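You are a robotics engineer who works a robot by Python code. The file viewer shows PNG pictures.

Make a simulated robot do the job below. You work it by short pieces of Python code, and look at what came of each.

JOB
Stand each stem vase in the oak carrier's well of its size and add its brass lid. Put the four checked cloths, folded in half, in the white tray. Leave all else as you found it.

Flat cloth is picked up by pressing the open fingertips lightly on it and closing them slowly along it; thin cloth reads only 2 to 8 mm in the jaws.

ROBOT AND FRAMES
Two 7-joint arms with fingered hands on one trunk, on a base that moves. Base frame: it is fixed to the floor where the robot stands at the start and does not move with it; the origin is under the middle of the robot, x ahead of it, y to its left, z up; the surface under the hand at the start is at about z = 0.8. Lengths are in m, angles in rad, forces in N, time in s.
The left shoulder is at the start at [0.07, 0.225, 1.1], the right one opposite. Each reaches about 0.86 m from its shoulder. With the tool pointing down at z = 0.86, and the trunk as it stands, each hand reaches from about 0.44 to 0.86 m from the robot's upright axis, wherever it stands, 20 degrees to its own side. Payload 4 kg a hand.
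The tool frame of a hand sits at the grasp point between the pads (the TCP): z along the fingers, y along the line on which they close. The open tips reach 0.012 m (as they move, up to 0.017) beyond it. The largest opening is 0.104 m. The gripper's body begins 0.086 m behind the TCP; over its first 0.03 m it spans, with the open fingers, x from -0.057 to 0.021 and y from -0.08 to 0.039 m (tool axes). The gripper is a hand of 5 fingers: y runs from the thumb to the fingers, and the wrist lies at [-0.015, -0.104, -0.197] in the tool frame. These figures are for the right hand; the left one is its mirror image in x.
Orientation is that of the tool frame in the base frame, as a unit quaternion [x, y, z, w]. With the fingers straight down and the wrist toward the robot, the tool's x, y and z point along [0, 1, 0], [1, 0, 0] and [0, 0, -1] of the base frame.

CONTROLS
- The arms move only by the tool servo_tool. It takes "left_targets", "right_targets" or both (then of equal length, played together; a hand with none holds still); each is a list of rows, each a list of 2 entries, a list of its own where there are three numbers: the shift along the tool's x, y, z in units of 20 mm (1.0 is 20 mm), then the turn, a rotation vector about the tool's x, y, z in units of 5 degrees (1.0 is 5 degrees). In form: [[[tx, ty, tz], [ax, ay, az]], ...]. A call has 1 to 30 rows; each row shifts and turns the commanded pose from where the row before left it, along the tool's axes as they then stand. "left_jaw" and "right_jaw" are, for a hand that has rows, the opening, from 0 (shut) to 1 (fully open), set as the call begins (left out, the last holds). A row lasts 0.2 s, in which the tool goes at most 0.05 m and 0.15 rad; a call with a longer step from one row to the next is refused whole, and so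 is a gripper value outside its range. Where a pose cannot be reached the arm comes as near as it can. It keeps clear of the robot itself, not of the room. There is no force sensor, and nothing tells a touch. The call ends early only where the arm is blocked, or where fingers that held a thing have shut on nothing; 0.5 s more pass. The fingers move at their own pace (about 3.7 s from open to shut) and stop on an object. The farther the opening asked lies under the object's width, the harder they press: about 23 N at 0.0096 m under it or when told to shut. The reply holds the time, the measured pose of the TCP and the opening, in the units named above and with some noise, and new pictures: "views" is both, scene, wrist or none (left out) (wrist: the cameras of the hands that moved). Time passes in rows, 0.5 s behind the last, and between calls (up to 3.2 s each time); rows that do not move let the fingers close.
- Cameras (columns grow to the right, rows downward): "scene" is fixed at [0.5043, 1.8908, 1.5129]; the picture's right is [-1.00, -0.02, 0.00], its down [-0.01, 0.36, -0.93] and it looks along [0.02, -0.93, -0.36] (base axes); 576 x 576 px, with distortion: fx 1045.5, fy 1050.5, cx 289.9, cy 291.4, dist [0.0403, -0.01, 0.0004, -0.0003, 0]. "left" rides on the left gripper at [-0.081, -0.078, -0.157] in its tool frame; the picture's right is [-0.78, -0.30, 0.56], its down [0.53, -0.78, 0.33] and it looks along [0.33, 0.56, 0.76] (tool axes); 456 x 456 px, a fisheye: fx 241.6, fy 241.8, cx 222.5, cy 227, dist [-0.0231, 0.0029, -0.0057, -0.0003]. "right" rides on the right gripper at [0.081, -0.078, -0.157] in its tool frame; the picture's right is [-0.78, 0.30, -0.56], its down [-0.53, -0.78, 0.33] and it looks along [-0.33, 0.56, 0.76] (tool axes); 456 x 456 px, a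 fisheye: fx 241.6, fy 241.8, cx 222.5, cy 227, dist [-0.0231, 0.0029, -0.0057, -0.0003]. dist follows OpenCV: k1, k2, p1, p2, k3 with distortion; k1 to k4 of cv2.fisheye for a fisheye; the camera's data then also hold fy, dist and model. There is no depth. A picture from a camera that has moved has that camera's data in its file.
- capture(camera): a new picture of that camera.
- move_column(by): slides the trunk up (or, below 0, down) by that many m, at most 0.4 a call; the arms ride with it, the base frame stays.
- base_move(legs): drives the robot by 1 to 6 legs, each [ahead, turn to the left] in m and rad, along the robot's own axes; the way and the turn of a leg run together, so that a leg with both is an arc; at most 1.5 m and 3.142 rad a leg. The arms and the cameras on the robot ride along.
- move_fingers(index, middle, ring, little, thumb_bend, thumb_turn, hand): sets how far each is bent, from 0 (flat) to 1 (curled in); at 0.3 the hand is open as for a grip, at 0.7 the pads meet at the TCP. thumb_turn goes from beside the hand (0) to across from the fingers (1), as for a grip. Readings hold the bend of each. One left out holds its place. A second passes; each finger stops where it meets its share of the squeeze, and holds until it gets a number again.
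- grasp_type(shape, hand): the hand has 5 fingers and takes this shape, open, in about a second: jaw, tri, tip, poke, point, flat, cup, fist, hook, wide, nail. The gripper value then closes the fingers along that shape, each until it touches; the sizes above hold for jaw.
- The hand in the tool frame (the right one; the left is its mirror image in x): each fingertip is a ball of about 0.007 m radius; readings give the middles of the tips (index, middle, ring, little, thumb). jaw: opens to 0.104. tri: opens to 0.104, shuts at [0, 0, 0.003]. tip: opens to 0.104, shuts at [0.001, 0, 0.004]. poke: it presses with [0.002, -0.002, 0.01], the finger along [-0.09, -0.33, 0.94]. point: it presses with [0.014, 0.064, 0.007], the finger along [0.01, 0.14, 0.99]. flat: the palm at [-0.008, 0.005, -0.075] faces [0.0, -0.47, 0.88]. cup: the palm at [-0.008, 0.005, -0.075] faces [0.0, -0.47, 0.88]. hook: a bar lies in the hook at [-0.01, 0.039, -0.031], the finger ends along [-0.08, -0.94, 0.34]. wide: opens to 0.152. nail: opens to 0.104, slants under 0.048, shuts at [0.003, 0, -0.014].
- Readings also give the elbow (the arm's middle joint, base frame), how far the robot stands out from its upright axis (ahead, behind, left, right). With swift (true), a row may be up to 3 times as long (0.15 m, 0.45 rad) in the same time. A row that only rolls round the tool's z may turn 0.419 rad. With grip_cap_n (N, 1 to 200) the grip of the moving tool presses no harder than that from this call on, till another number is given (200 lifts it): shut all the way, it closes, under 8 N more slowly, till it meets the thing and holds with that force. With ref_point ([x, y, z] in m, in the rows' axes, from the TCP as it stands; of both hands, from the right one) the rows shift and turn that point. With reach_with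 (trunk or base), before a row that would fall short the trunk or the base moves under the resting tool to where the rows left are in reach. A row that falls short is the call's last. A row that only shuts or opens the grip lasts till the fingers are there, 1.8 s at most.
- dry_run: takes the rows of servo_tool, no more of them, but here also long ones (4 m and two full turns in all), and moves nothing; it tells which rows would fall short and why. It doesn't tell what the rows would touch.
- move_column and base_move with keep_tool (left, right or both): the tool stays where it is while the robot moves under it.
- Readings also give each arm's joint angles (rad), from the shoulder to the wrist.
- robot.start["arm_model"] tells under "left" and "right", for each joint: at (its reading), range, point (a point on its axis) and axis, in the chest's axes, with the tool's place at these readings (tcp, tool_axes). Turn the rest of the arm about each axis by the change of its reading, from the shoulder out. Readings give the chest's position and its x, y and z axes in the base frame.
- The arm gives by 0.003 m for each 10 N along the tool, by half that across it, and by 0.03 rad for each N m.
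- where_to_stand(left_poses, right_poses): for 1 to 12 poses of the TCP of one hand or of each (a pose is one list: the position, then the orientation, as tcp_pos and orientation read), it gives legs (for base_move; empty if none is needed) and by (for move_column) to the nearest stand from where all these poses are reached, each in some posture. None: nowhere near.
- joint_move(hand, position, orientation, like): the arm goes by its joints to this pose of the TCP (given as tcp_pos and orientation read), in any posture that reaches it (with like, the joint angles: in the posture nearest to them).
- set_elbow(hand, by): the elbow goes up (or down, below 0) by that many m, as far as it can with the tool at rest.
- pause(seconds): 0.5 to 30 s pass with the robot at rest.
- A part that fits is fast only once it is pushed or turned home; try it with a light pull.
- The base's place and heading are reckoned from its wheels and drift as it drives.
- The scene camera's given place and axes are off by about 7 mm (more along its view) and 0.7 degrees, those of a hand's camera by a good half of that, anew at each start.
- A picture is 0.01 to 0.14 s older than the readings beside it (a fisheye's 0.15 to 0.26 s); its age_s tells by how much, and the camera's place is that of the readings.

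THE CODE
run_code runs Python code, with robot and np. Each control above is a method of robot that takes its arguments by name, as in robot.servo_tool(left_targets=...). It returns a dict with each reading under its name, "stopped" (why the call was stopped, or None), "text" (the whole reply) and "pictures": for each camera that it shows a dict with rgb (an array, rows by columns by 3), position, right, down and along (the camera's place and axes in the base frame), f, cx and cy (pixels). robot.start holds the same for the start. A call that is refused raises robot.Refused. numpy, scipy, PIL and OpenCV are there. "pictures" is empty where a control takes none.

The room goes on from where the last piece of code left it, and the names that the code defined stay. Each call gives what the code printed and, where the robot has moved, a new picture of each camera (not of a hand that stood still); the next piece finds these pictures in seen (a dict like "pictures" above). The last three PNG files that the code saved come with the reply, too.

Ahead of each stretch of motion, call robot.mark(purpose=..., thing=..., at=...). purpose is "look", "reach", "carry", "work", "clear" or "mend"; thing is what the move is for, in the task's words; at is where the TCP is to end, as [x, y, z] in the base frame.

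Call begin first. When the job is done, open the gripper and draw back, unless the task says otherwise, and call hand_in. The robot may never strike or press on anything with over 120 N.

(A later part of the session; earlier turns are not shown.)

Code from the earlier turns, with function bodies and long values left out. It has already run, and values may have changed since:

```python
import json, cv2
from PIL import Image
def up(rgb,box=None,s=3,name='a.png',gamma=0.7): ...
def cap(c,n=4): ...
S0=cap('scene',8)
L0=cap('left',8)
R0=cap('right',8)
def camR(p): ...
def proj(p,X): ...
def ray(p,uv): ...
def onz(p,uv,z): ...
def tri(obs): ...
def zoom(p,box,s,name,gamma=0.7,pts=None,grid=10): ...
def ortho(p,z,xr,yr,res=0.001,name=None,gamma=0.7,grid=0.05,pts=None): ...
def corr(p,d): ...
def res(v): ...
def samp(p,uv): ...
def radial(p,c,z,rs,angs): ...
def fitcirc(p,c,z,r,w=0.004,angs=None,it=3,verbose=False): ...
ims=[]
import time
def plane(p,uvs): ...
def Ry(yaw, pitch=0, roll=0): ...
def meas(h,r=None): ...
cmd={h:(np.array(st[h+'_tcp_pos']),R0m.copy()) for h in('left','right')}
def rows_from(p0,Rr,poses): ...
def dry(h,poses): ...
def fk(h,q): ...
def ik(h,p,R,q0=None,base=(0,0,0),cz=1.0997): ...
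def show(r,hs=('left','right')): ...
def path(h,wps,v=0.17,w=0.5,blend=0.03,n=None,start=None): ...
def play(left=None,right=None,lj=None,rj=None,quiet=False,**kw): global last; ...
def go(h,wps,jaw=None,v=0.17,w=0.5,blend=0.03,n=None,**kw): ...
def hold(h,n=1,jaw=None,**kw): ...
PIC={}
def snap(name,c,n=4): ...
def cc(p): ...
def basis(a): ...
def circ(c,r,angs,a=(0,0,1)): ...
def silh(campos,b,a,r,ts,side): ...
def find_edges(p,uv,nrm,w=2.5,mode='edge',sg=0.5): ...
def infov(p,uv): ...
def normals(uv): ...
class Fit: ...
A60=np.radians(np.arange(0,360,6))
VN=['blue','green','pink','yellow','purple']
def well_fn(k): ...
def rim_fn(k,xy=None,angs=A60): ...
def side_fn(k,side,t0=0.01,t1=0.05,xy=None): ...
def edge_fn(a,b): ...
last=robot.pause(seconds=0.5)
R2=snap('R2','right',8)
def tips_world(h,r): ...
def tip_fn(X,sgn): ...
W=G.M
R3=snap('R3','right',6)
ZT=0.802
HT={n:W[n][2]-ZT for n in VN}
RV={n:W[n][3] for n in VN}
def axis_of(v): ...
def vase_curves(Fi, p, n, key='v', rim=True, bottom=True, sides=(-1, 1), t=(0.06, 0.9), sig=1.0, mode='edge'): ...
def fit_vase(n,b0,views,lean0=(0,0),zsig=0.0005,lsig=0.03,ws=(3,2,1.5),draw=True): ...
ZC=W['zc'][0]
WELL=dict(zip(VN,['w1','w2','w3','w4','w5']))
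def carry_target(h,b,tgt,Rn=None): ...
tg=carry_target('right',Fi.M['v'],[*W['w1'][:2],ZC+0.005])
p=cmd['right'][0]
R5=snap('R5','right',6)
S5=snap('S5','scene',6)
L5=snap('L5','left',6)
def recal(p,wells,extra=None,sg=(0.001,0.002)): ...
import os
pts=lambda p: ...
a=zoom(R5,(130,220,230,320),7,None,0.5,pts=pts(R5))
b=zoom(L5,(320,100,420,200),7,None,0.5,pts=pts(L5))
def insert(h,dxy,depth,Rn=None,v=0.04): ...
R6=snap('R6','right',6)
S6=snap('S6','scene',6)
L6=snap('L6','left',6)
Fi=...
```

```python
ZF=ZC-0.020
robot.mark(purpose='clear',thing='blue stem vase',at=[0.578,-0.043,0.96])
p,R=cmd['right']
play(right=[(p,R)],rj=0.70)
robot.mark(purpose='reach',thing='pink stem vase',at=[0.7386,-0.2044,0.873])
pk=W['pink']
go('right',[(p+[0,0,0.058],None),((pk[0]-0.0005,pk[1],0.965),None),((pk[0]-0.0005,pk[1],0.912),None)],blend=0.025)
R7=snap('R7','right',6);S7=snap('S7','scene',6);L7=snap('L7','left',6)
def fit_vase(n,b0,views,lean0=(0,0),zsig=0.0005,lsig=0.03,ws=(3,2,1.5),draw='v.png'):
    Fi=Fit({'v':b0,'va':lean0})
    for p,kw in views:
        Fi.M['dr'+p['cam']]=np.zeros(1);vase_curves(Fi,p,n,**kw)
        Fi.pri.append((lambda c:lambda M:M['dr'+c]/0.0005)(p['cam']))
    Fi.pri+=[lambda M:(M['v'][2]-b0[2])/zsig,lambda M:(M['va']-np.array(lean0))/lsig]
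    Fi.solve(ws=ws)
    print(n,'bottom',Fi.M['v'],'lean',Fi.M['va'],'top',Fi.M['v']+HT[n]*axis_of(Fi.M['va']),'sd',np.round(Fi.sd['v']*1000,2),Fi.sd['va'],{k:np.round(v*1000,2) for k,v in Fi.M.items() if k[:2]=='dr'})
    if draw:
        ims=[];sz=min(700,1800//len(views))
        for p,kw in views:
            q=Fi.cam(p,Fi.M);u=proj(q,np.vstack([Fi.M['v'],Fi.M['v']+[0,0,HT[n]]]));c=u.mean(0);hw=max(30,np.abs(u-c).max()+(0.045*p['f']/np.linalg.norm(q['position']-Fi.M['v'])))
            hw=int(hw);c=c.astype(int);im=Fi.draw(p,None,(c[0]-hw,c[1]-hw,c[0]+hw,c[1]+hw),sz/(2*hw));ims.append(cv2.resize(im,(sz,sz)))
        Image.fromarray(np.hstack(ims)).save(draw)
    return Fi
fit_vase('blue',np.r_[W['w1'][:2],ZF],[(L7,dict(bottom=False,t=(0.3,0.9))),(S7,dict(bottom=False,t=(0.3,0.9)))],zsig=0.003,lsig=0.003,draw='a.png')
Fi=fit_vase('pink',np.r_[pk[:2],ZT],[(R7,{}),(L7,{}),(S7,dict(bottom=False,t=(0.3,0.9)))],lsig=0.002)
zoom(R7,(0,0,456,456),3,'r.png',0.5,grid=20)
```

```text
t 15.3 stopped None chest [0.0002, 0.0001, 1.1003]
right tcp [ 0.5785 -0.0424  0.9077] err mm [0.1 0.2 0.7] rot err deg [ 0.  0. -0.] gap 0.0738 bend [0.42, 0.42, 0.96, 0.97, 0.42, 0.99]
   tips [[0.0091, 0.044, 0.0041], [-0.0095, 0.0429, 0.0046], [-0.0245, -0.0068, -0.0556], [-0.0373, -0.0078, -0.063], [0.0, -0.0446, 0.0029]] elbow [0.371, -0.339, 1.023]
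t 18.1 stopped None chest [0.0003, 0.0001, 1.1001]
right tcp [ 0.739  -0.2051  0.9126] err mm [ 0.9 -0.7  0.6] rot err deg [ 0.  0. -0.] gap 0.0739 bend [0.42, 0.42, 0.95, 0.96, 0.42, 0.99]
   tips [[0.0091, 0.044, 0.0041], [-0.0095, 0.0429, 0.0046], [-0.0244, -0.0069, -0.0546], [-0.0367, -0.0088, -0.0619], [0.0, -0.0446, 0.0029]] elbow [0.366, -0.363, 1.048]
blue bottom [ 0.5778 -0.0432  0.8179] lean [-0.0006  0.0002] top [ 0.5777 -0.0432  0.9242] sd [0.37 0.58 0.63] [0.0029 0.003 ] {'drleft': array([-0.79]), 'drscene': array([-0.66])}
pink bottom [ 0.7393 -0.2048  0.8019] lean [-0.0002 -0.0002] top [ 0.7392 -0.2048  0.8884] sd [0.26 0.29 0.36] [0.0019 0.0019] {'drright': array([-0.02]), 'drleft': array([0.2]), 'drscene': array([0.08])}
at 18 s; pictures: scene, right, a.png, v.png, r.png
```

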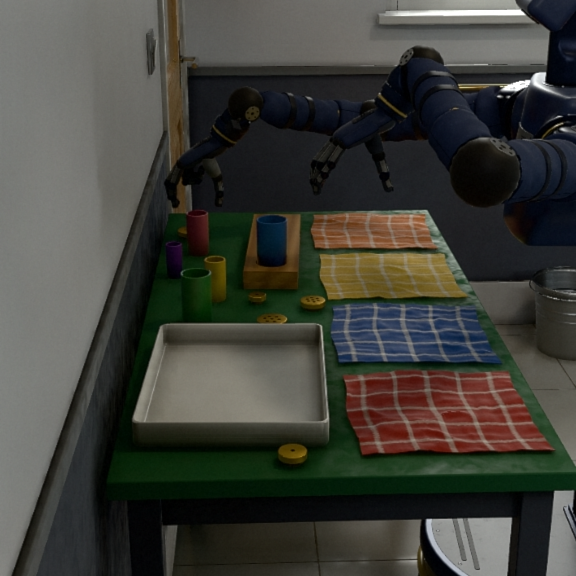

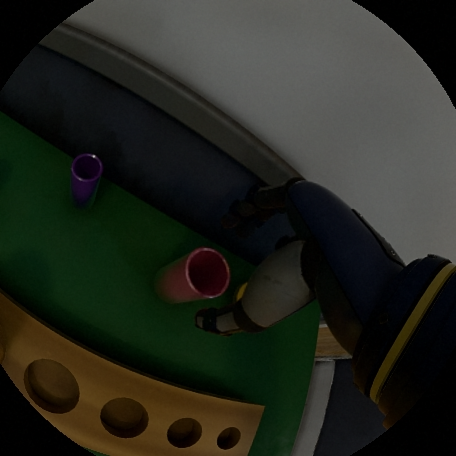

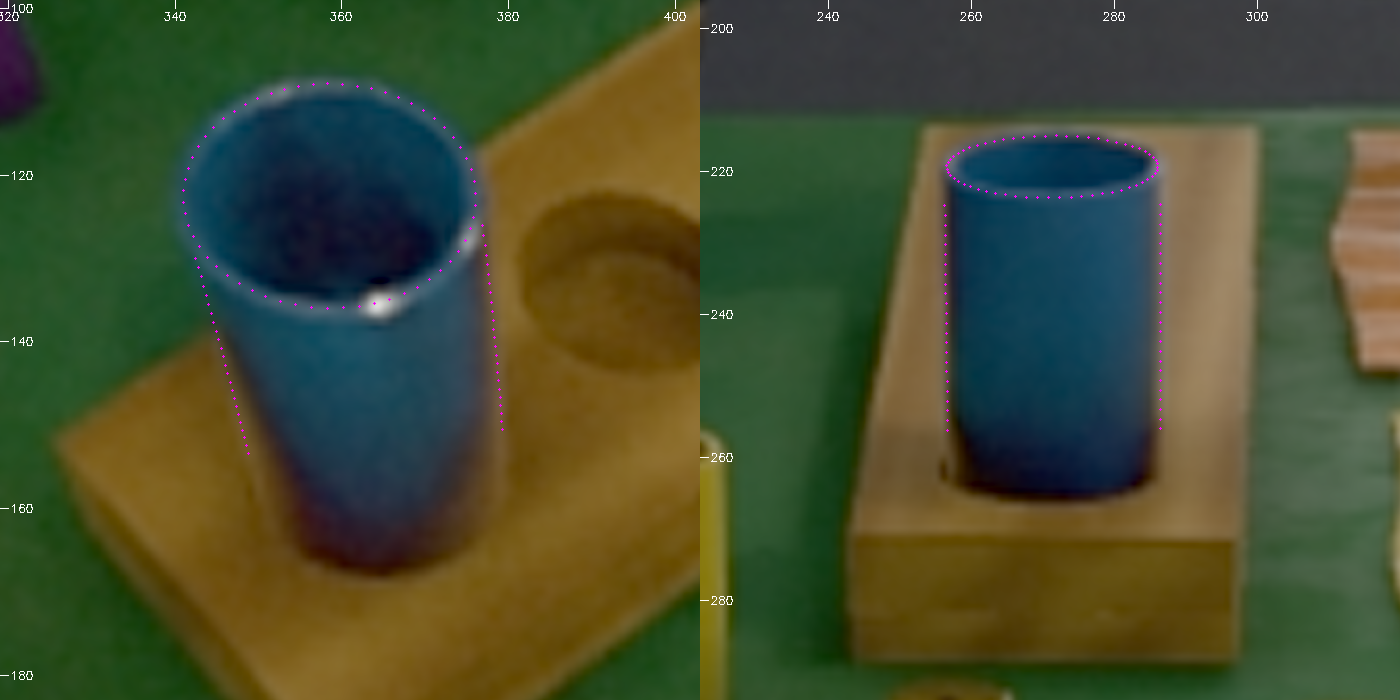

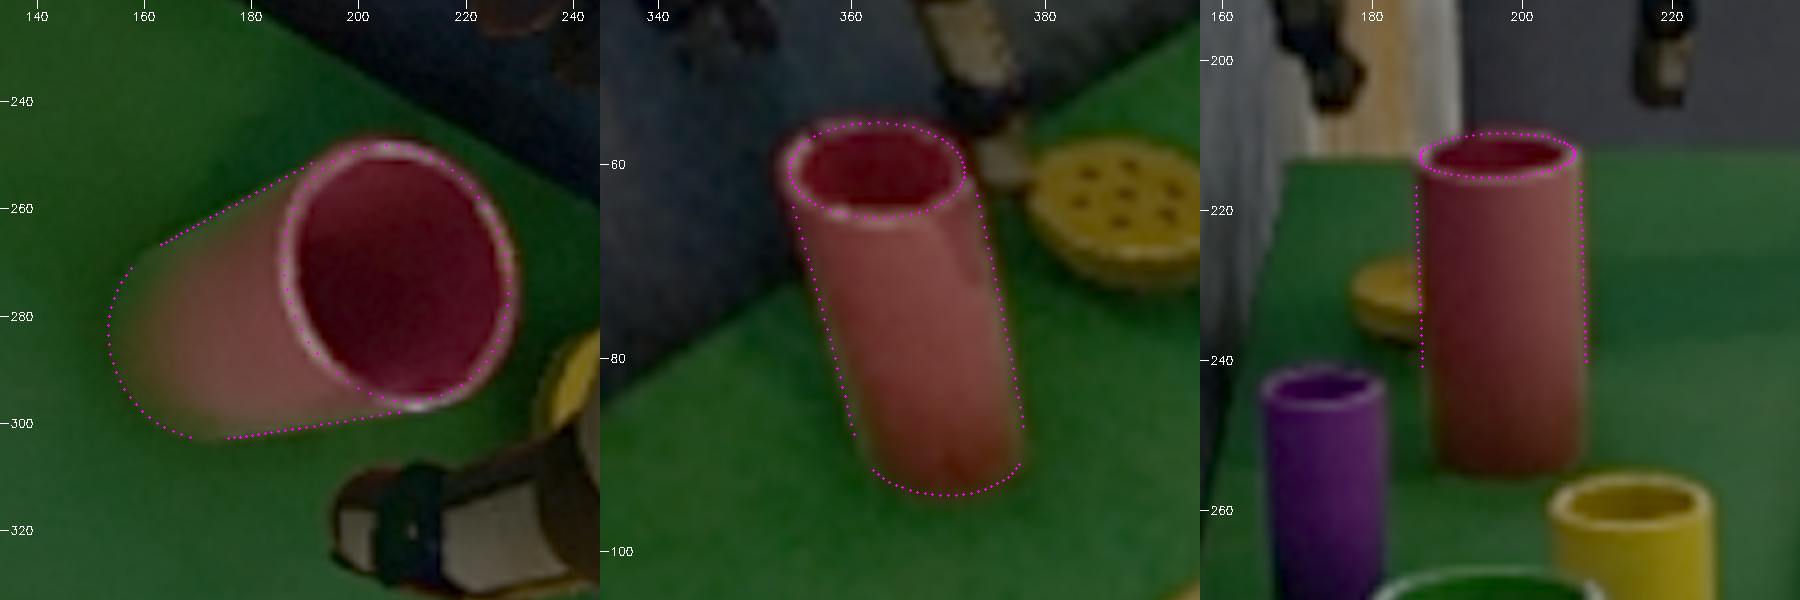

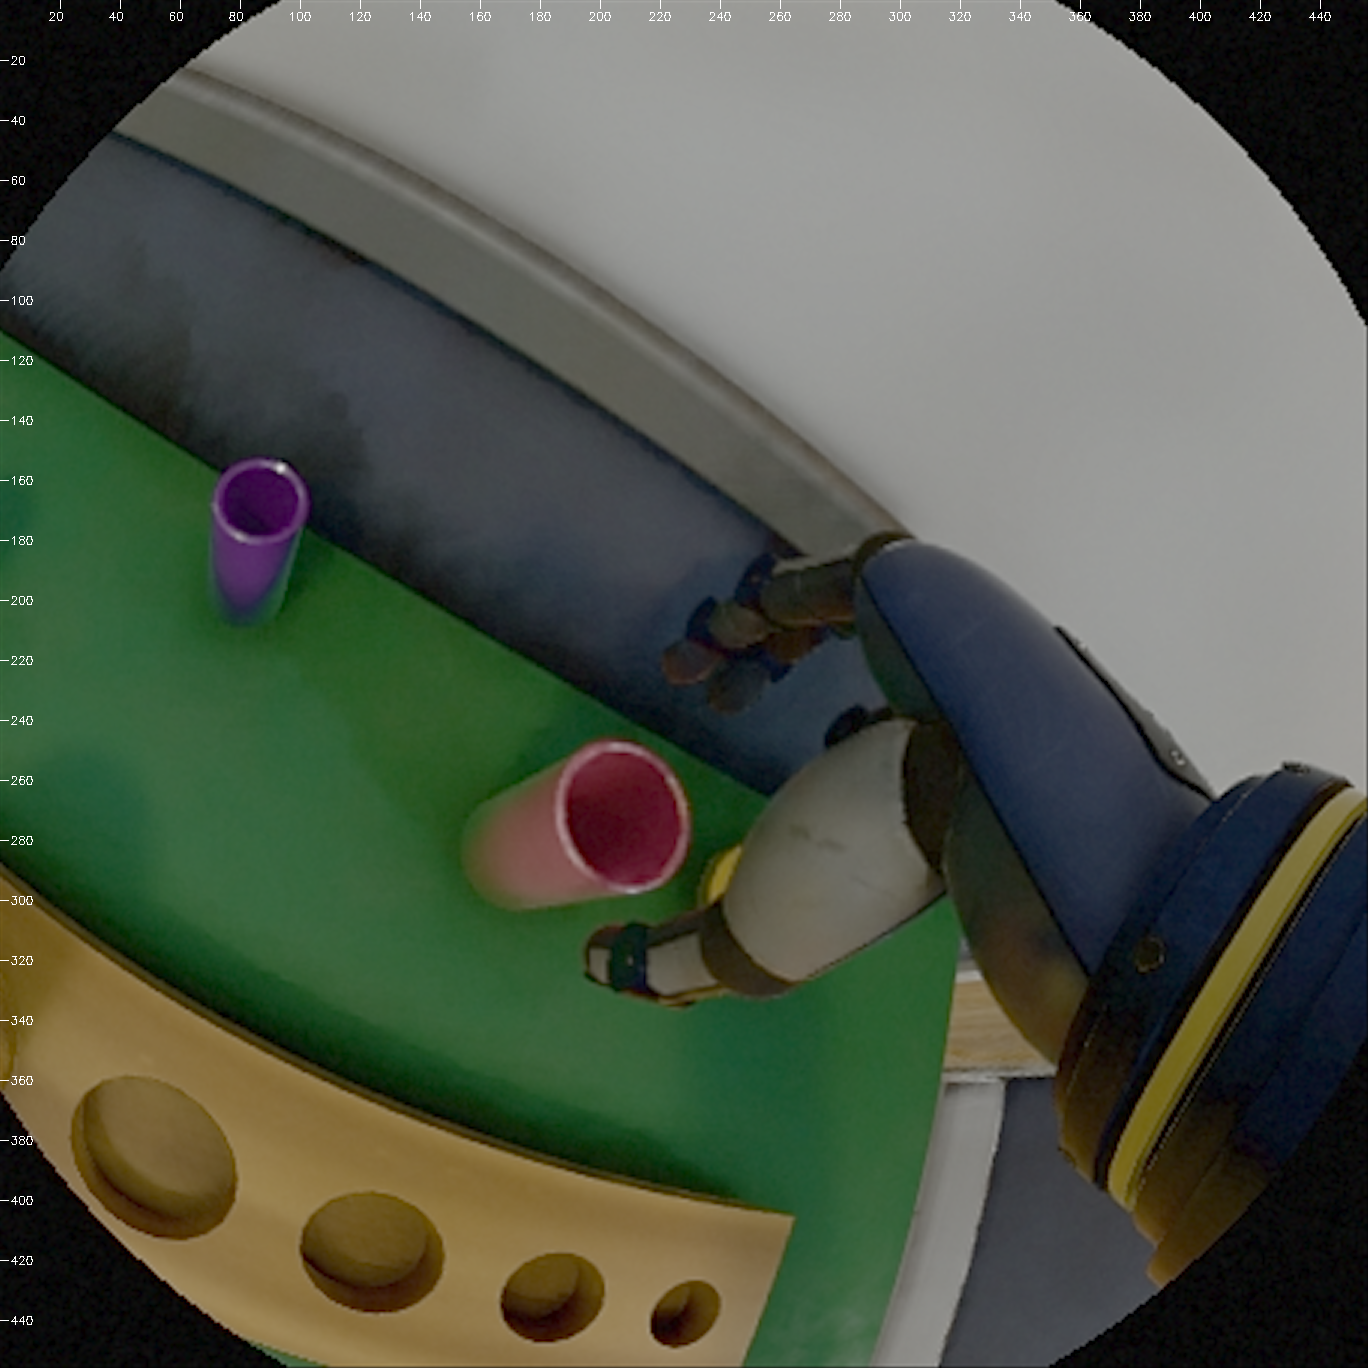

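```python
def err(h): return meas(h)[0]-cmd[h][0]
def look(h,others=True,n=5):
    k=len(PIC);o={h:snap('%s%d'%(h,k),h,n),'scene':snap('s%d'%k,'scene',n)}
    if others:
        g='left' if h=='right' else 'right';o[g]=snap('%s%d'%(g,k),g,n)
    return o
b=Fi.M['v'].copy()
go('right',[((b[0]-0.0003,b[1]+0.0003,ZT+HT['pink']-0.0165),None)],jaw=0.55,v=0.09)
hold('right',1,0.0)
V=look('right')
Fi=fit_vase('pink',b,[(V['right'],{}),(V['left'],{}),(V['scene'],dict(bottom=False,t=(0.3,0.8)))],draw='a.png')
assert np.abs(Fi.M['va']).max()<0.02 and last['right_finger_gap']<0.046
tg=carry_target('right',Fi.M['v'],[*W['w3'][:2],ZC+0.005])
robot.mark(purpose='carry',thing='pink stem vase',at=[tg[0],tg[1],tg[2]-0.025])
p=cmd['right'][0]
go('right',[(p+[0,0,0.06],None),((tg[0],tg[1],p[2]+0.06),None),(tg,None)],v=0.13,blend=0.025)
V=look('right')
recal(V['right'],[('w2',None),('w5',None)])
Fi=fit_vase('pink',np.r_[W['w3'][:2],ZC+0.005],[(V['right'],{}),(V['left'],{}),(V['scene'],dict(bottom=False,t=(0.25,0.7)))],zsig=0.001)
print('well',W['w3'])
def over(V,n,b,cams=('right','left'),name='w.png'):
    k=WELL[n];ims=[]
    for c in cams:
        p=V[c];pts=np.vstack([proj(cc(p),circ([*W[k][:2],ZC],W[k][2],A60)),proj(cc(p),circ(b,RV[n],A60))]);m=pts.mean(0).astype(int)
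        hw=int(np.abs(pts-m).max()+12);ims.append(cv2.resize(zoom(p,(m[0]-hw,m[1]-hw,m[0]+hw,m[1]+hw),600/(2*hw),None,0.5,pts=pts),(600,600)))
    Image.fromarray(np.hstack(ims)).save(name)
over(V,'pink',Fi.M['v'])
```

```text
t 19.5 stopped None chest [0.0003, 0.0001, 1.1001]
right tcp [ 0.7397 -0.2047  0.8727] err mm [ 0.7 -0.2  0.6] rot err deg [ 0.  0. -0.] gap 0.0571 bend [0.48, 0.48, 0.95, 0.96, 0.48, 1.0]
   tips [[0.009, 0.0356, 0.0044], [-0.0092, 0.0363, 0.0036], [-0.0244, -0.0069, -0.0546], [-0.0367, -0.0088, -0.0619], [0.0003, -0.0375, 0.0029]] elbow [0.362, -0.362, 1.028]
t 21.0 stopped None chest [0.0003, 0.0001, 1.1001]
right tcp [ 0.7396 -0.2046  0.8727] err mm [ 0.6 -0.1  0.6] rot err deg [ 0.  0. -0.] gap 0.0372 bend [0.56, 0.56, 0.98, 0.99, 0.55, 1.0]
   tips [[0.0086, 0.0242, 0.0041], [-0.0095, 0.0263, 0.0043], [-0.0258, -0.0069, -0.0605], [-0.0359, -0.0081, -0.0657], [0.0, -0.0281, 0.0032]] elbow [0.362, -0.362, 1.028]
pink bottom [ 0.7389 -0.2054  0.802 ] lean [0.0121 0.0068] top [ 0.7399 -0.2048  0.8885] sd [0.44 0.48 0.37] [0.007  0.0069] {'drright': array([0.02]), 'drleft': array([0.27]), 'drscene': array([0.06])}
t 23.9 stopped None chest [0.0001, -0.0, 1.0998]
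right tcp [ 0.5782 -0.198   0.9141] err mm [ 0.2 -0.   0.8] rot err deg [ 0.  0. -0.] gap 0.0367 bend [0.56, 0.56, 1.0, 1.0, 0.55, 1.0]
   tips [[0.0086, 0.0242, 0.0041], [-0.0095, 0.0263, 0.0043], [-0.0252, -0.0043, -0.0658], [-0.0372, -0.0061, -0.0697], [0.0, -0.0281, 0.0032]] elbow [0.297, -0.455, 1.03]
right dd [-0.62 -0.09 -0.4   0.03 -0.41 -0.49]
pink bottom [ 0.5771 -0.1984  0.8436] lean [0.0017 0.0117] top [ 0.5773 -0.1974  0.9302] sd [0.42 0.46 0.51] [0.0062 0.0062] {'drright': array([0.02]), 'drleft': array([0.24]), 'drscene': array([0.2])}
well [ 0.5779 -0.1989  0.0239]
at 24 s; pictures: scene, right, a.png, v.png, w.png
```

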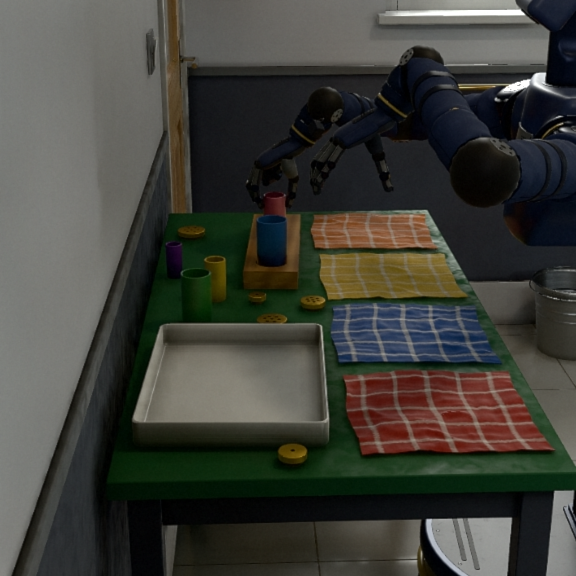

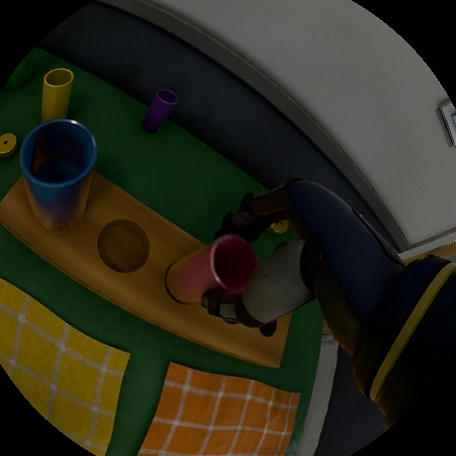

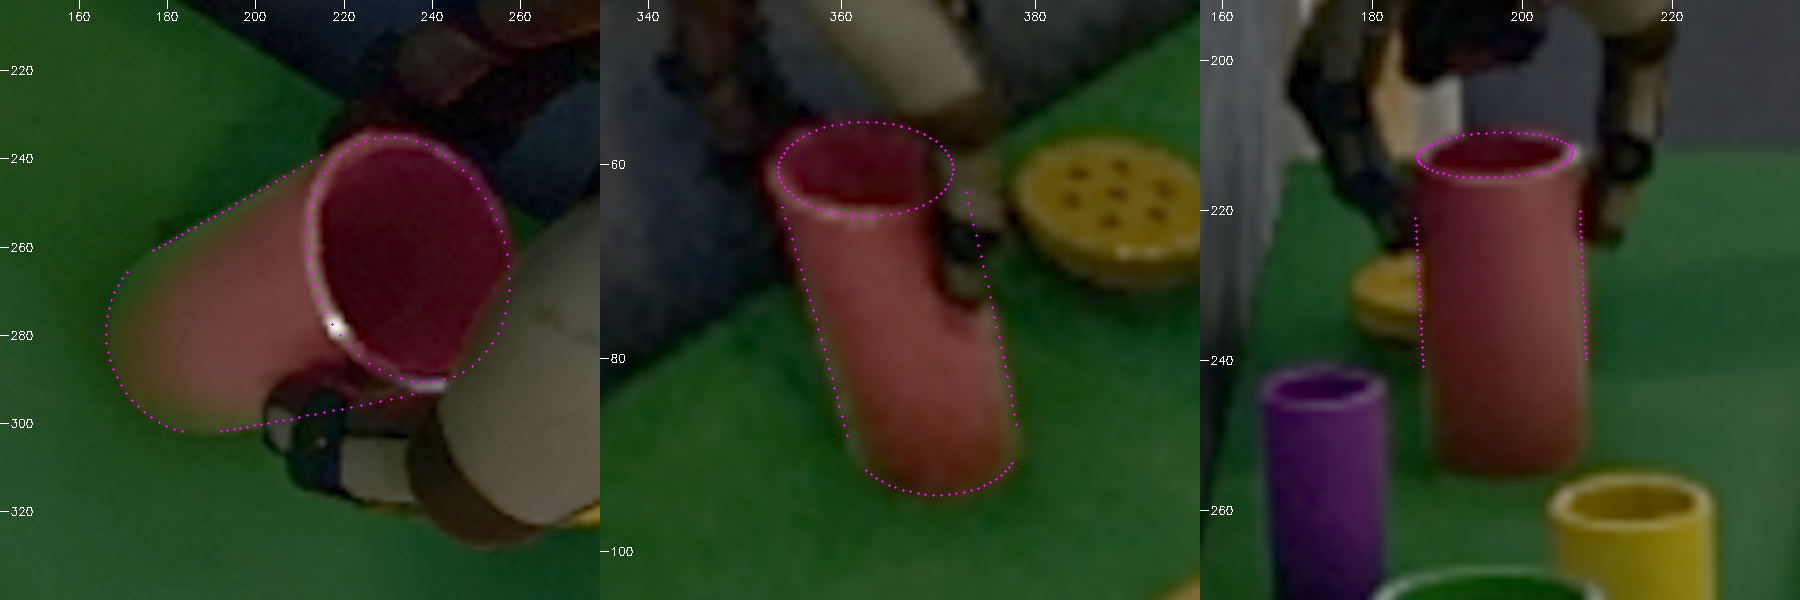

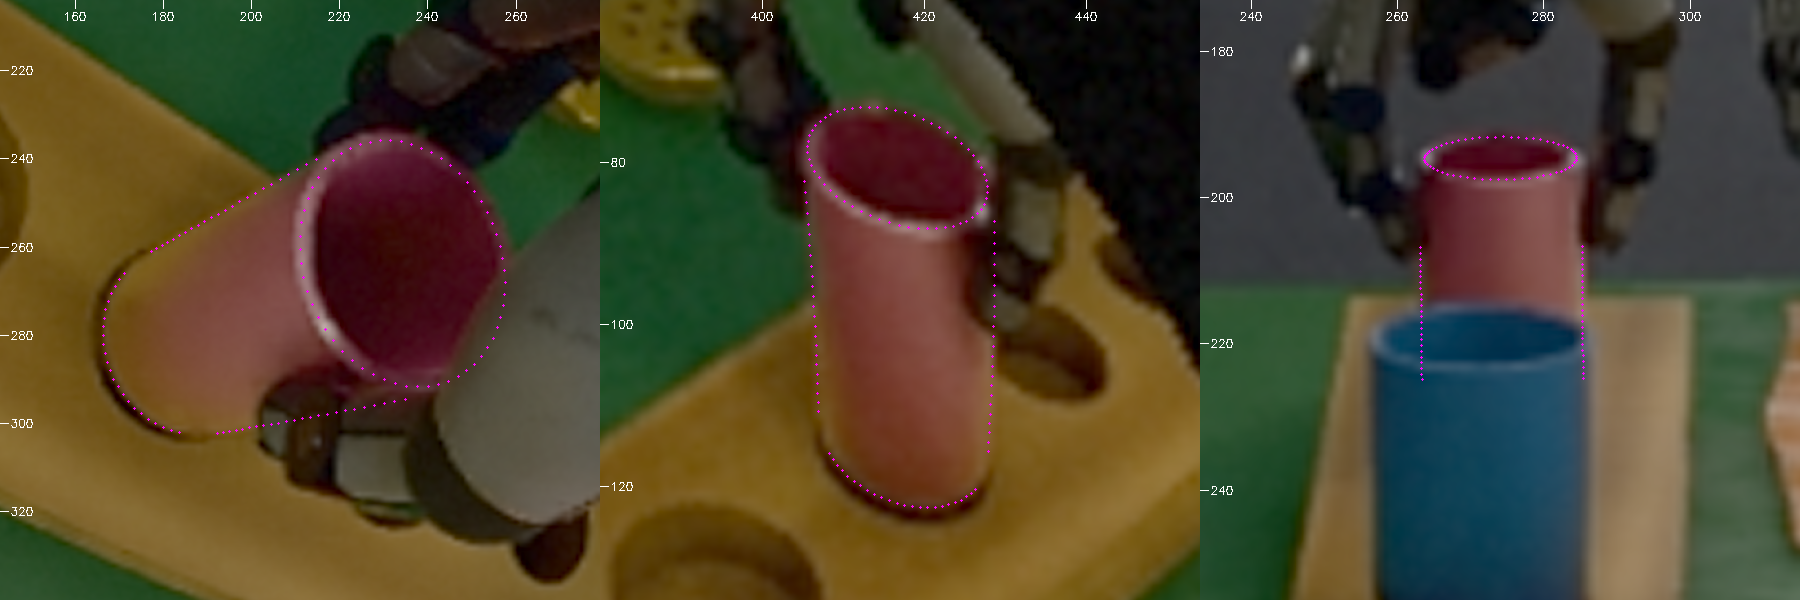

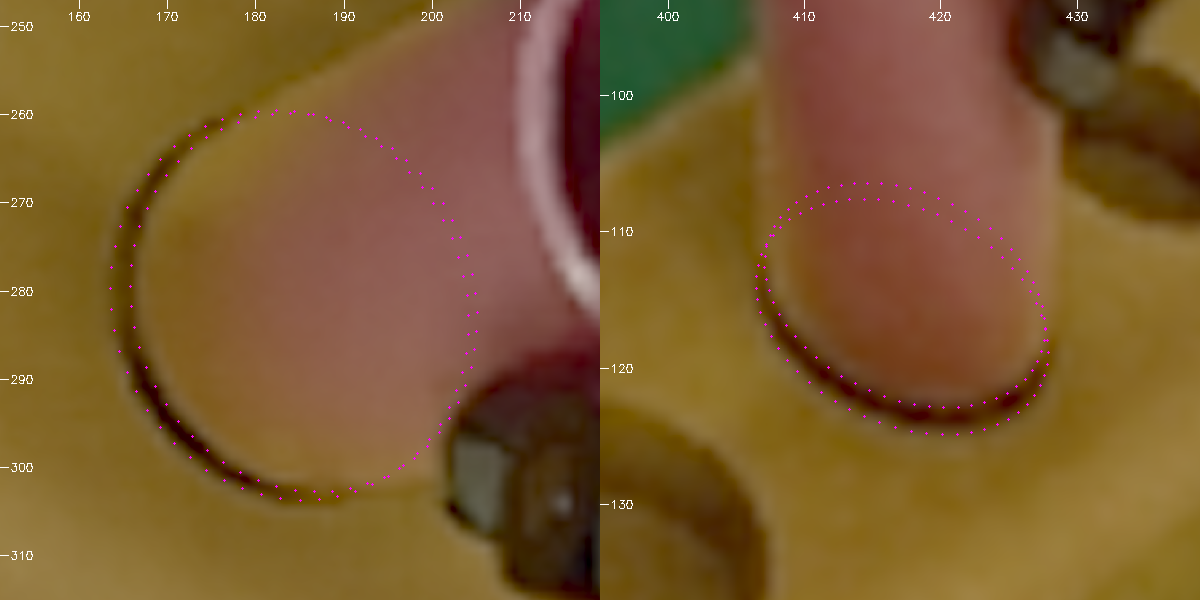

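```python
insert('right',[0.0004,-0.0005],0.0255)
V=look('right')
recal(V['right'],[('w2',None),('w5',None)])
Fi=fit_vase('pink',np.r_[W['w3'][:2],ZF],[(V['right'],dict(bottom=False,t=(0.3,0.9))),(V['left'],dict(bottom=False,t=(0.3,0.9)))],zsig=0.003,lsig=0.01)
# rail profile: planes through lines along the wall (slope from the table edge)
e=onz(cc(R7),[(0,110),(140,192),(255,264)],ZT);print('table far edge',e,np.polyfit(e[:,1],e[:,0],1))
sl=-0.0605
def wall_ray(p,uv):
    q=cc(p);v=ray(q,[uv])[0];o=q['position'];return np.array([o[0]-sl*o[1],o[2]]),np.array([v[0]-sl*v[1],v[2]])
def wall_prof(p,uv0,uv1,name):
    n=int(np.hypot(*np.subtract(uv1,uv0))*4);uv=np.linspace(uv0,uv1,n);return uv
import matplotlib;matplotlib.use('Agg');import matplotlib.pyplot as plt
def wall_view(p,y0,y1,x=0.826):
    zs=np.arange(1.0,0.79,-0.0005);ys=np.linspace(y0,y1,120);Y,Z=np.meshgrid(ys,zs)
    uv=proj(cc(p),np.stack([x+sl*Y.ravel(),Y.ravel(),Z.ravel()],1));im=samp(p,uv).reshape(*Y.shape,3)
    return (255*(im/255)**0.5).astype(np.uint8)
ims=[wall_view(R7,-0.2,0.0),wall_view(R3,-0.05,0.1),wall_view(R2,-0.1,0.05),wall_view(R5,-0.05,0.1),wall_view(R0,-0.2,0),wall_view(L0,-0.05,0.15),wall_view(S0,0.3,0.7),wall_view(S0,-0.3,0.3)]
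plt.figure(figsize=(15,8));plt.imshow(np.hstack(ims),extent=(0,8,0.79,1.0),aspect='auto');plt.yticks(np.arange(0.79,1.0,0.01));plt.tight_layout();plt.savefig('a.png');plt.close()
for p in(R7,R3,R2,R5,R0,L0,S0):
    o=cc(p)['position'];print(o[0]-sl*o[1],o[2])
```

```text
t 25.5 stopped None chest [0.0002, -0.0, 1.0998]
right tcp [ 0.579  -0.1984  0.8888] err mm [0.6 0.1 1. ] rot err deg [ 0.  0. -0.] gap 0.0368 bend [0.56, 0.56, 1.0, 1.0, 0.55, 1.0]
   tips [[0.0086, 0.0242, 0.0041], [-0.0095, 0.0263, 0.0043], [-0.0252, -0.0043, -0.0658], [-0.0372, -0.0061, -0.0697], [0.0, -0.0281, 0.0032]] elbow [0.292, -0.456, 1.019]
right dd [-0.09 -0.45 -1.53 -0.08  0.39 -0.58]
pink bottom [ 0.5787 -0.1985  0.8186] lean [0.0019 0.0039] top [ 0.5788 -0.1982  0.9052] sd [1.01 1.04 1.29] [0.008  0.0079] {'drright': array([-0.26]), 'drleft': array([0.1])}
table far edge [[ 0.7995  0.1418  0.802 ]
 [ 0.8228 -0.1169  0.802 ]
 [ 0.8282 -0.3135  0.802 ]] [-0.0643  0.8106]
Traceback (most recent call last):
  File "code23", line 13, in <module>
    import matplotlib;matplotlib.use('Agg');import matplotlib.pyplot as plt
    ^^^^^^^^^^^^^^^^^
ModuleNotFoundError: No module named 'matplotlib'
at 26 s; pictures: scene, right, v.png
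```

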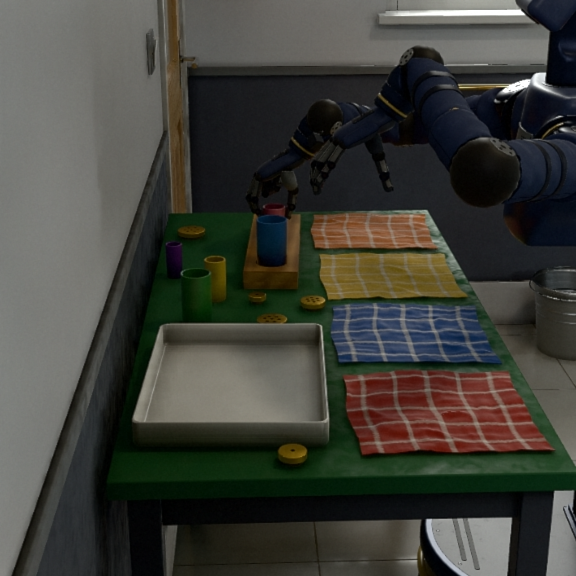

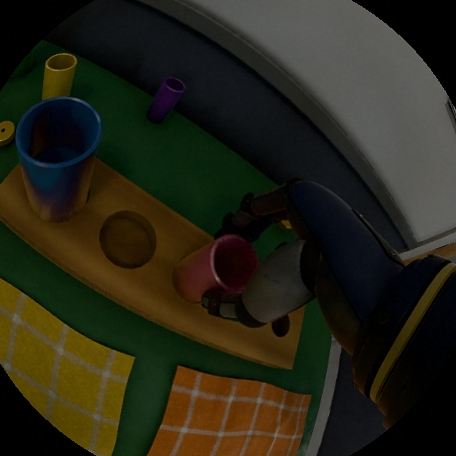

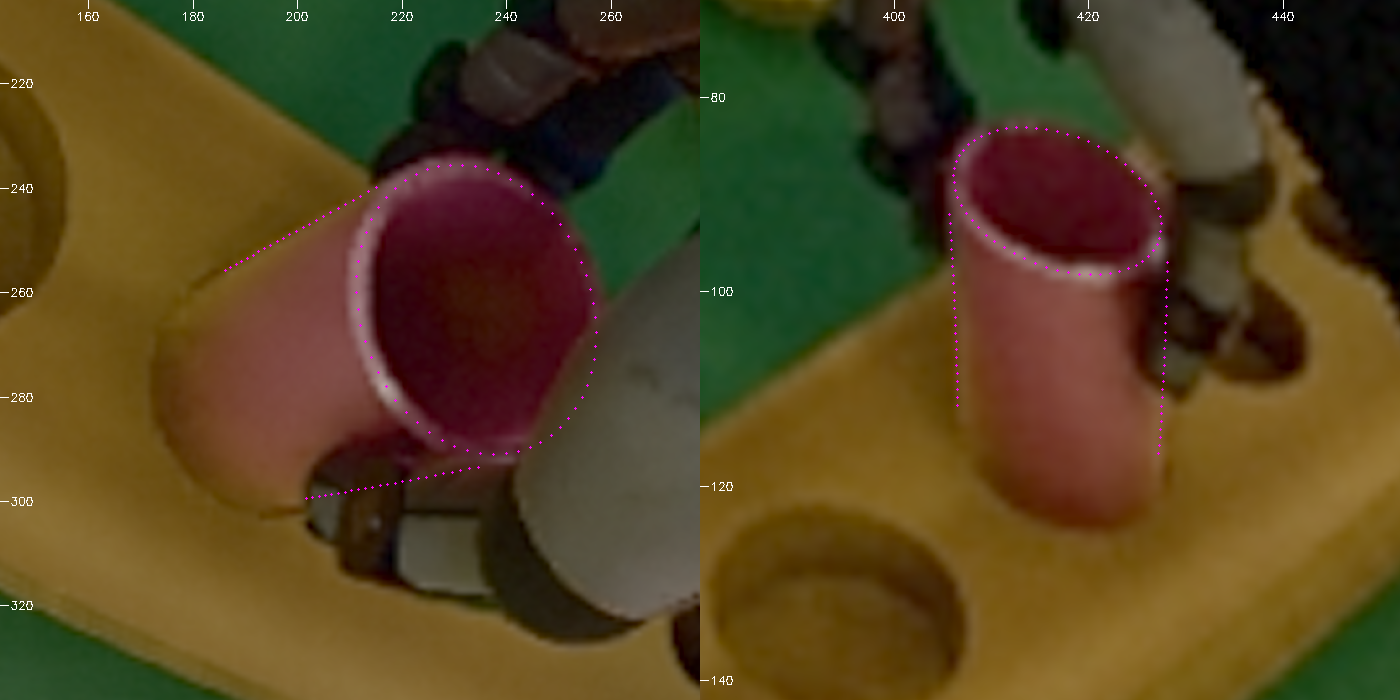

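```python
def wall_view(p,y0,y1,x=0.826):
    zs=np.arange(1.0,0.79,-0.00025);ys=np.linspace(y0,y1,170);Y,Z=np.meshgrid(ys,zs)
    uv=proj(cc(p),np.stack([x+sl*Y.ravel(),Y.ravel(),Z.ravel()],1));im=samp(p,uv).reshape(*Y.shape,3)
    return (255*(im/255)**0.5).astype(np.uint8)
im=np.hstack([wall_view(R7,-0.2,0.0),wall_view(R3,-0.05,0.1),wall_view(R2,-0.1,0.05),wall_view(R5,-0.05,0.1),wall_view(R0,-0.2,0),wall_view(L0,-0.05,0.15),wall_view(S0,0.3,0.7),wall_view(S0,-0.3,0.3)]).copy()
for z in np.arange(0.8,1.0,0.01):
    r=int((1-z)/0.00025);cv2.line(im,(0,r),(12,r),(255,255,255));cv2.putText(im,'%.2f'%z,(14,r+4),0,0.4,(255,255,255))
Image.fromarray(im).save('a.png')
for p in(R7,R3,R2,R5,R0,L0,S0):
    o=cc(p)['position'];print(o[0]-sl*o[1],o[2])
ortho(cc(R7),ZT,(0.7,0.86),(-0.35,0.15),0.0004,'b.png',0.5,grid=0.02)
```

```text
0.6504980556706265 1.0677590328946023
0.6316943107897709 1.0473584845532307
0.6301195032137532 1.0903573619092304
0.5000149514059843 1.0891097848868139
0.3628960976796814 1.18615814651977
0.3589698762278924 1.2087252591685027
0.6216229559033368 1.5116272558570345
at 26 s; pictures: a.png, b.png
```

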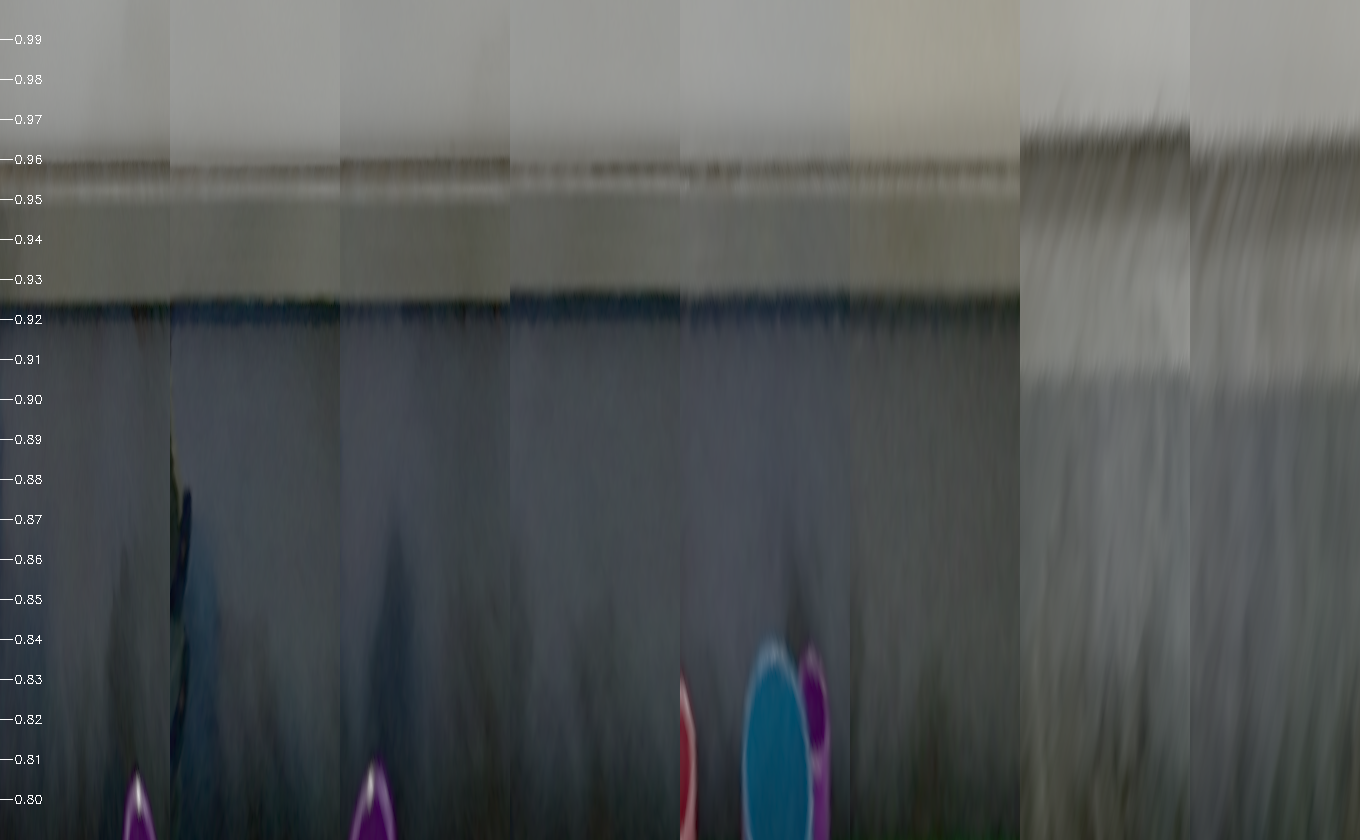

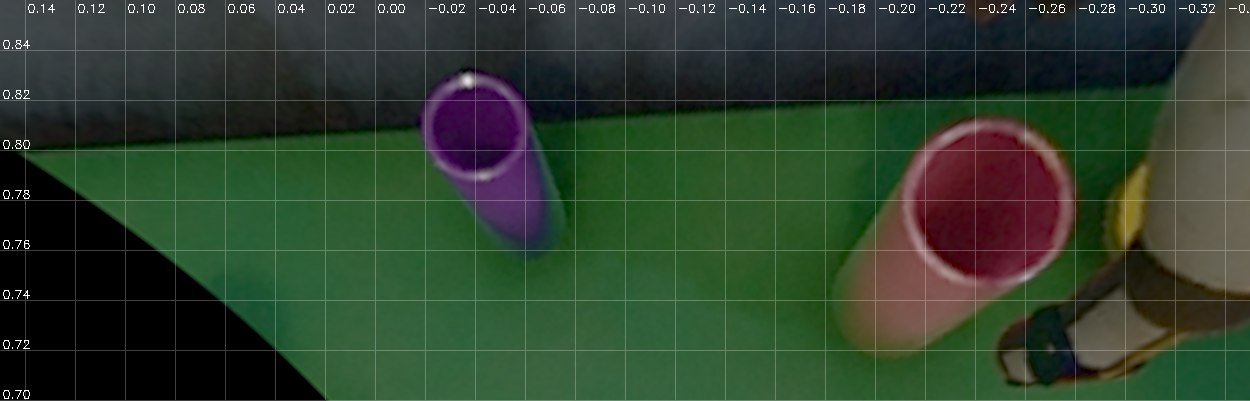

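```python
Rp=Ry(-35,0,10);pu=W['purple']
gp=np.array([pu[0],pu[1],ZT+HT['purple']-0.019])-Rp@[0,0,0.004]
pre=gp+[-0.574*0.05,-0.819*0.05,0.015]
# hand envelope (tool frame, centre and radius) at a 0.042 opening
ENV=[((-0.009,0.051,-0.043),0.009),((0.012,0.042,-0.036),0.009),((-0.009,0.036,-0.082),0.011),((0.013,0.033,-0.08),0.011),((0.009,0.028,0.004),0.007),((0.081,-0.078,-0.157),0.03)]
def wallclear(p,R):
    o=[]
    for c,r in ENV:
        X=p+R@np.array(c);d=X[0]-sl*X[1];dz=max(0.931-X[2],X[2]-0.957,0)
        o.append(min(0.826-d-r,np.hypot(0.817-d,dz)-r))
    return np.round(np.array(o)*1000)
print(wallclear(gp,Rp),wallclear(pre,Rp),wallclear(gp+[-0.02,-0.01,0.03],Rp))
t=dry('right',[(cmd['right'][0]+[0,0,0.05],Ry(0)),(pre,Rp),(gp,Rp),(gp+[-0.05,-0.03,0.06],Rp)]);print(t)
assert t.startswith('every')
robot.mark(purpose='clear',thing='pink stem vase',at=[0.578,-0.199,0.935])
p,R=cmd['right']
play(right=[(p,R)],rj=0.53)
robot.mark(purpose='reach',thing='purple stem vase',at=[float(x) for x in gp])
go('right',[(p+[0,0,0.055],None),((0.69,-0.15,0.935),Ry(-25,0,7)),(pre,Rp)],blend=0.03)
V=look('right')
Fi=fit_vase('purple',np.r_[pu[:2],ZT],[(V['right'],{}),(V['scene'],dict(bottom=False,t=(0.3,0.9)))],lsig=0.002)
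zoom(V['scene'],(150,130,280,290),7,'s.png',0.5)
```

```text
[20. 14. 25. 14. 24. 58.] [47. 42. 57. 45. 55. 89.] [32. 27. 46. 35. 45. 78.]
every row is in reach
right fingertips at the last pose, as now bent (base frame): [[0.747, -0.097, 0.912], [0.737, -0.112, 0.909], [0.697, -0.117, 0.975], [0.688, -0.126, 0.977], [0.698, -0.074, 0.911]]
t 27.0 stopped None chest [0.0002, 0.0001, 1.0998]
right tcp [ 0.579  -0.1984  0.8886] err mm [0.6 0.1 0.8] rot err deg [ 0.  0. -0.] gap 0.0552 bend [0.48, 0.49, 0.96, 0.98, 0.49, 1.0]
   tips [[0.0082, 0.0359, 0.0043], [-0.0095, 0.0353, 0.0042], [-0.0252, -0.0064, -0.0567], [-0.0374, -0.0081, -0.0634], [-0.0002, -0.0349, 0.0034]] elbow [0.292, -0.456, 1.019]
t 29.9 stopped None chest [0.0002, 0.0002, 1.099]
right tcp [ 0.7425 -0.1007  0.8692] err mm [0.8 0.3 0.5] rot err deg [ 0.17  0.13 -0.1 ] gap 0.055 bend [0.49, 0.49, 0.95, 0.96, 0.49, 1.0]
   tips [[0.0082, 0.0359, 0.0043], [-0.0095, 0.0353, 0.0042], [-0.0247, -0.007, -0.0558], [-0.0368, -0.0076, -0.0617], [-0.0002, -0.0349, 0.0034]] elbow [0.388, -0.272, 1.021]
purple bottom [ 0.7713 -0.0599  0.8019] lean [-0.0001  0.0001] top [ 0.7713 -0.0599  0.8687] sd [0.24 0.25 0.39] [0.002 0.002] {'drright': array([0.12]), 'drscene': array([-0.05])}
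at 30 s; pictures: scene, right, v.png, s.png
```

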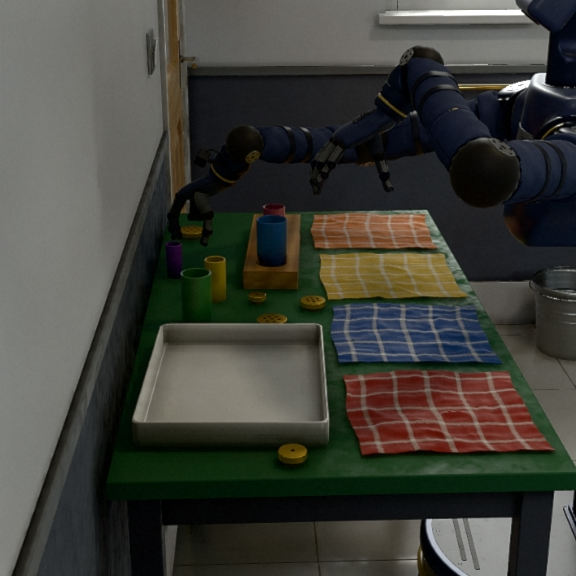

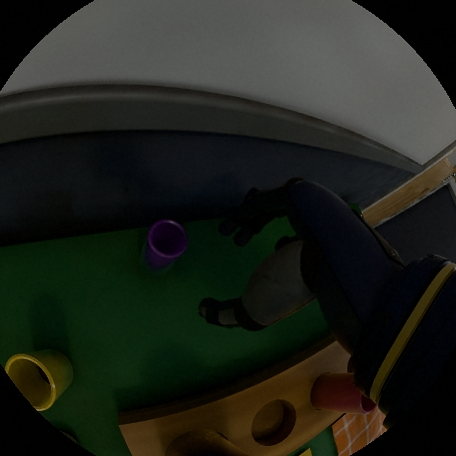

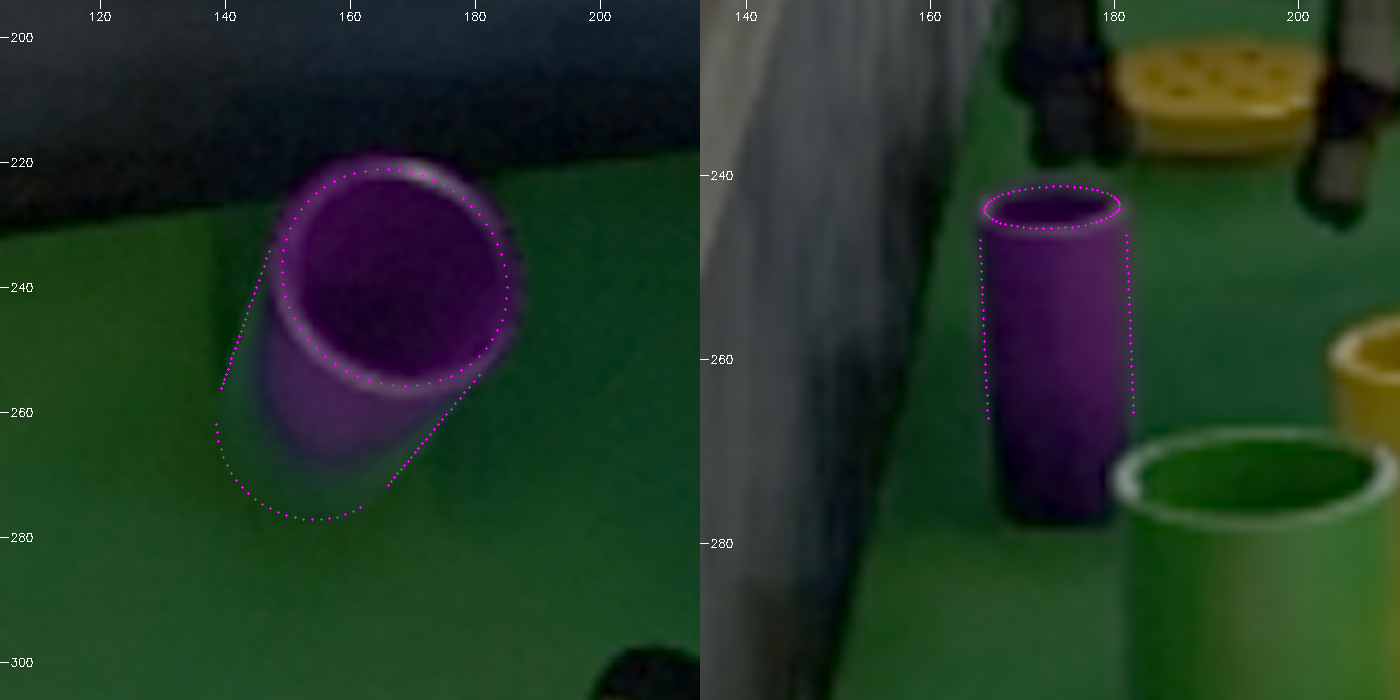

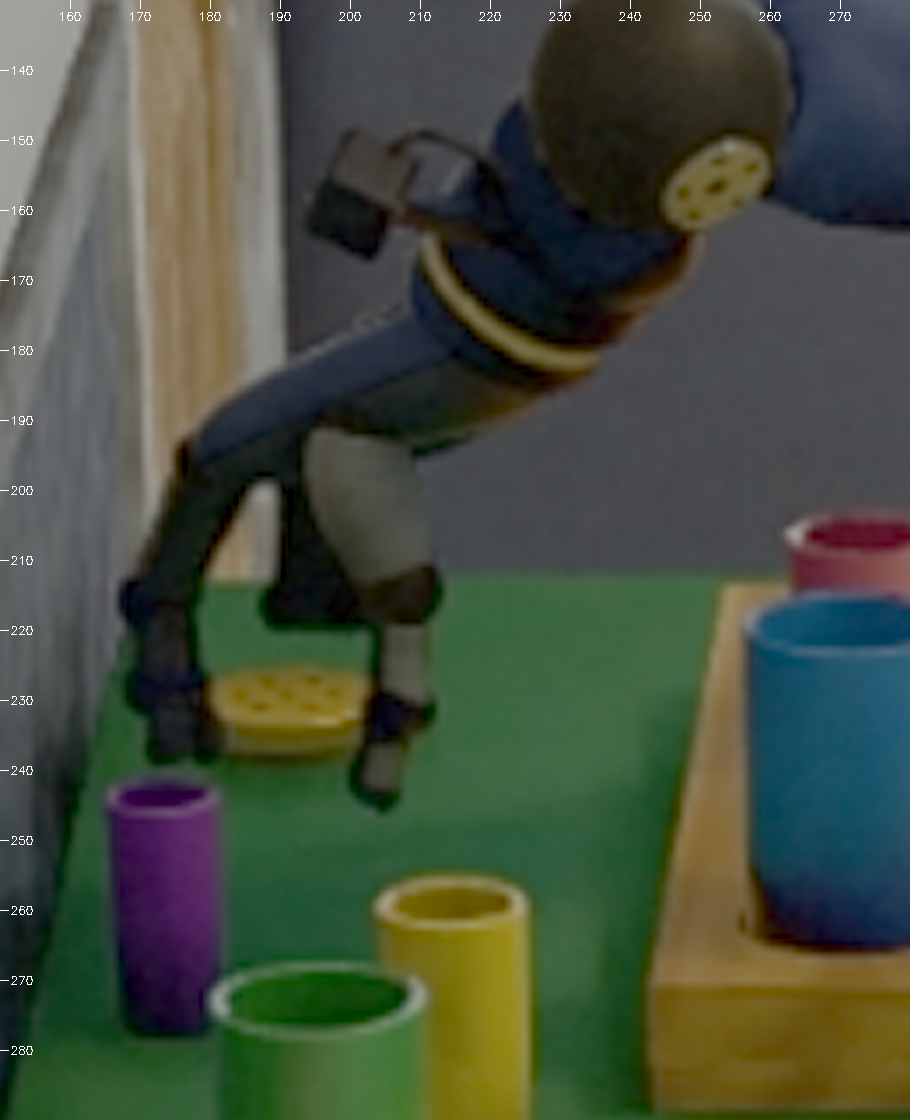

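```python
b=Fi.M['v'].copy()
gp=np.array([b[0]-0.0006,b[1]-0.0002,ZT+HT['purple']-0.0195])-Rp@[0,0,0.004]
go('right',[(gp,None)],jaw=0.43,v=0.08)
hold('right',1,0.0,grip_cap_n=12)
V=look('right')
Fi=fit_vase('purple',b,[(V['right'],{}),(V['left'],{}),(V['scene'],dict(bottom=False,t=(0.1,0.7)))],draw='a.png')
Vg=V
```

```text
t 31.4 stopped None chest [0.0002, 0.0003, 1.099]
right tcp [ 0.771  -0.0609  0.8542] err mm [ 0.7 -0.2  1. ] rot err deg [ 0.01  0.18 -0.01] gap 0.0451 bend [0.53, 0.53, 0.95, 0.96, 0.53, 1.0]
   tips [[0.0087, 0.0296, 0.0035], [-0.0085, 0.0306, 0.0047], [-0.0247, -0.007, -0.0558], [-0.0359, -0.0084, -0.0619], [0.0, -0.0305, 0.0029]] elbow [0.394, -0.204, 1.034]
t 33.1 stopped None chest [0.0003, 0.0002, 1.099]
right tcp [ 0.7709 -0.061   0.854 ] err mm [ 0.6 -0.3  0.8] rot err deg [0.11 0.23 0.  ] gap 0.0249 bend [0.61, 0.61, 0.99, 1.0, 0.6, 1.0]
   tips [[0.0087, 0.0185, 0.0039], [-0.0085, 0.0177, 0.0038], [-0.0249, -0.0075, -0.0609], [-0.0369, -0.0069, -0.0678], [0.0001, -0.0203, 0.0032]] elbow [0.393, -0.205, 1.034]
purple bottom [ 0.772  -0.0593  0.8019] lean [-0.0038 -0.0168] top [ 0.7717 -0.0604  0.8686] sd [0.4  0.6  0.42] [0.0086 0.0104] {'drright': array([-0.17]), 'drleft': array([-0.19]), 'drscene': array([-0.21])}
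at 33 s; pictures: scene, right, a.png
```

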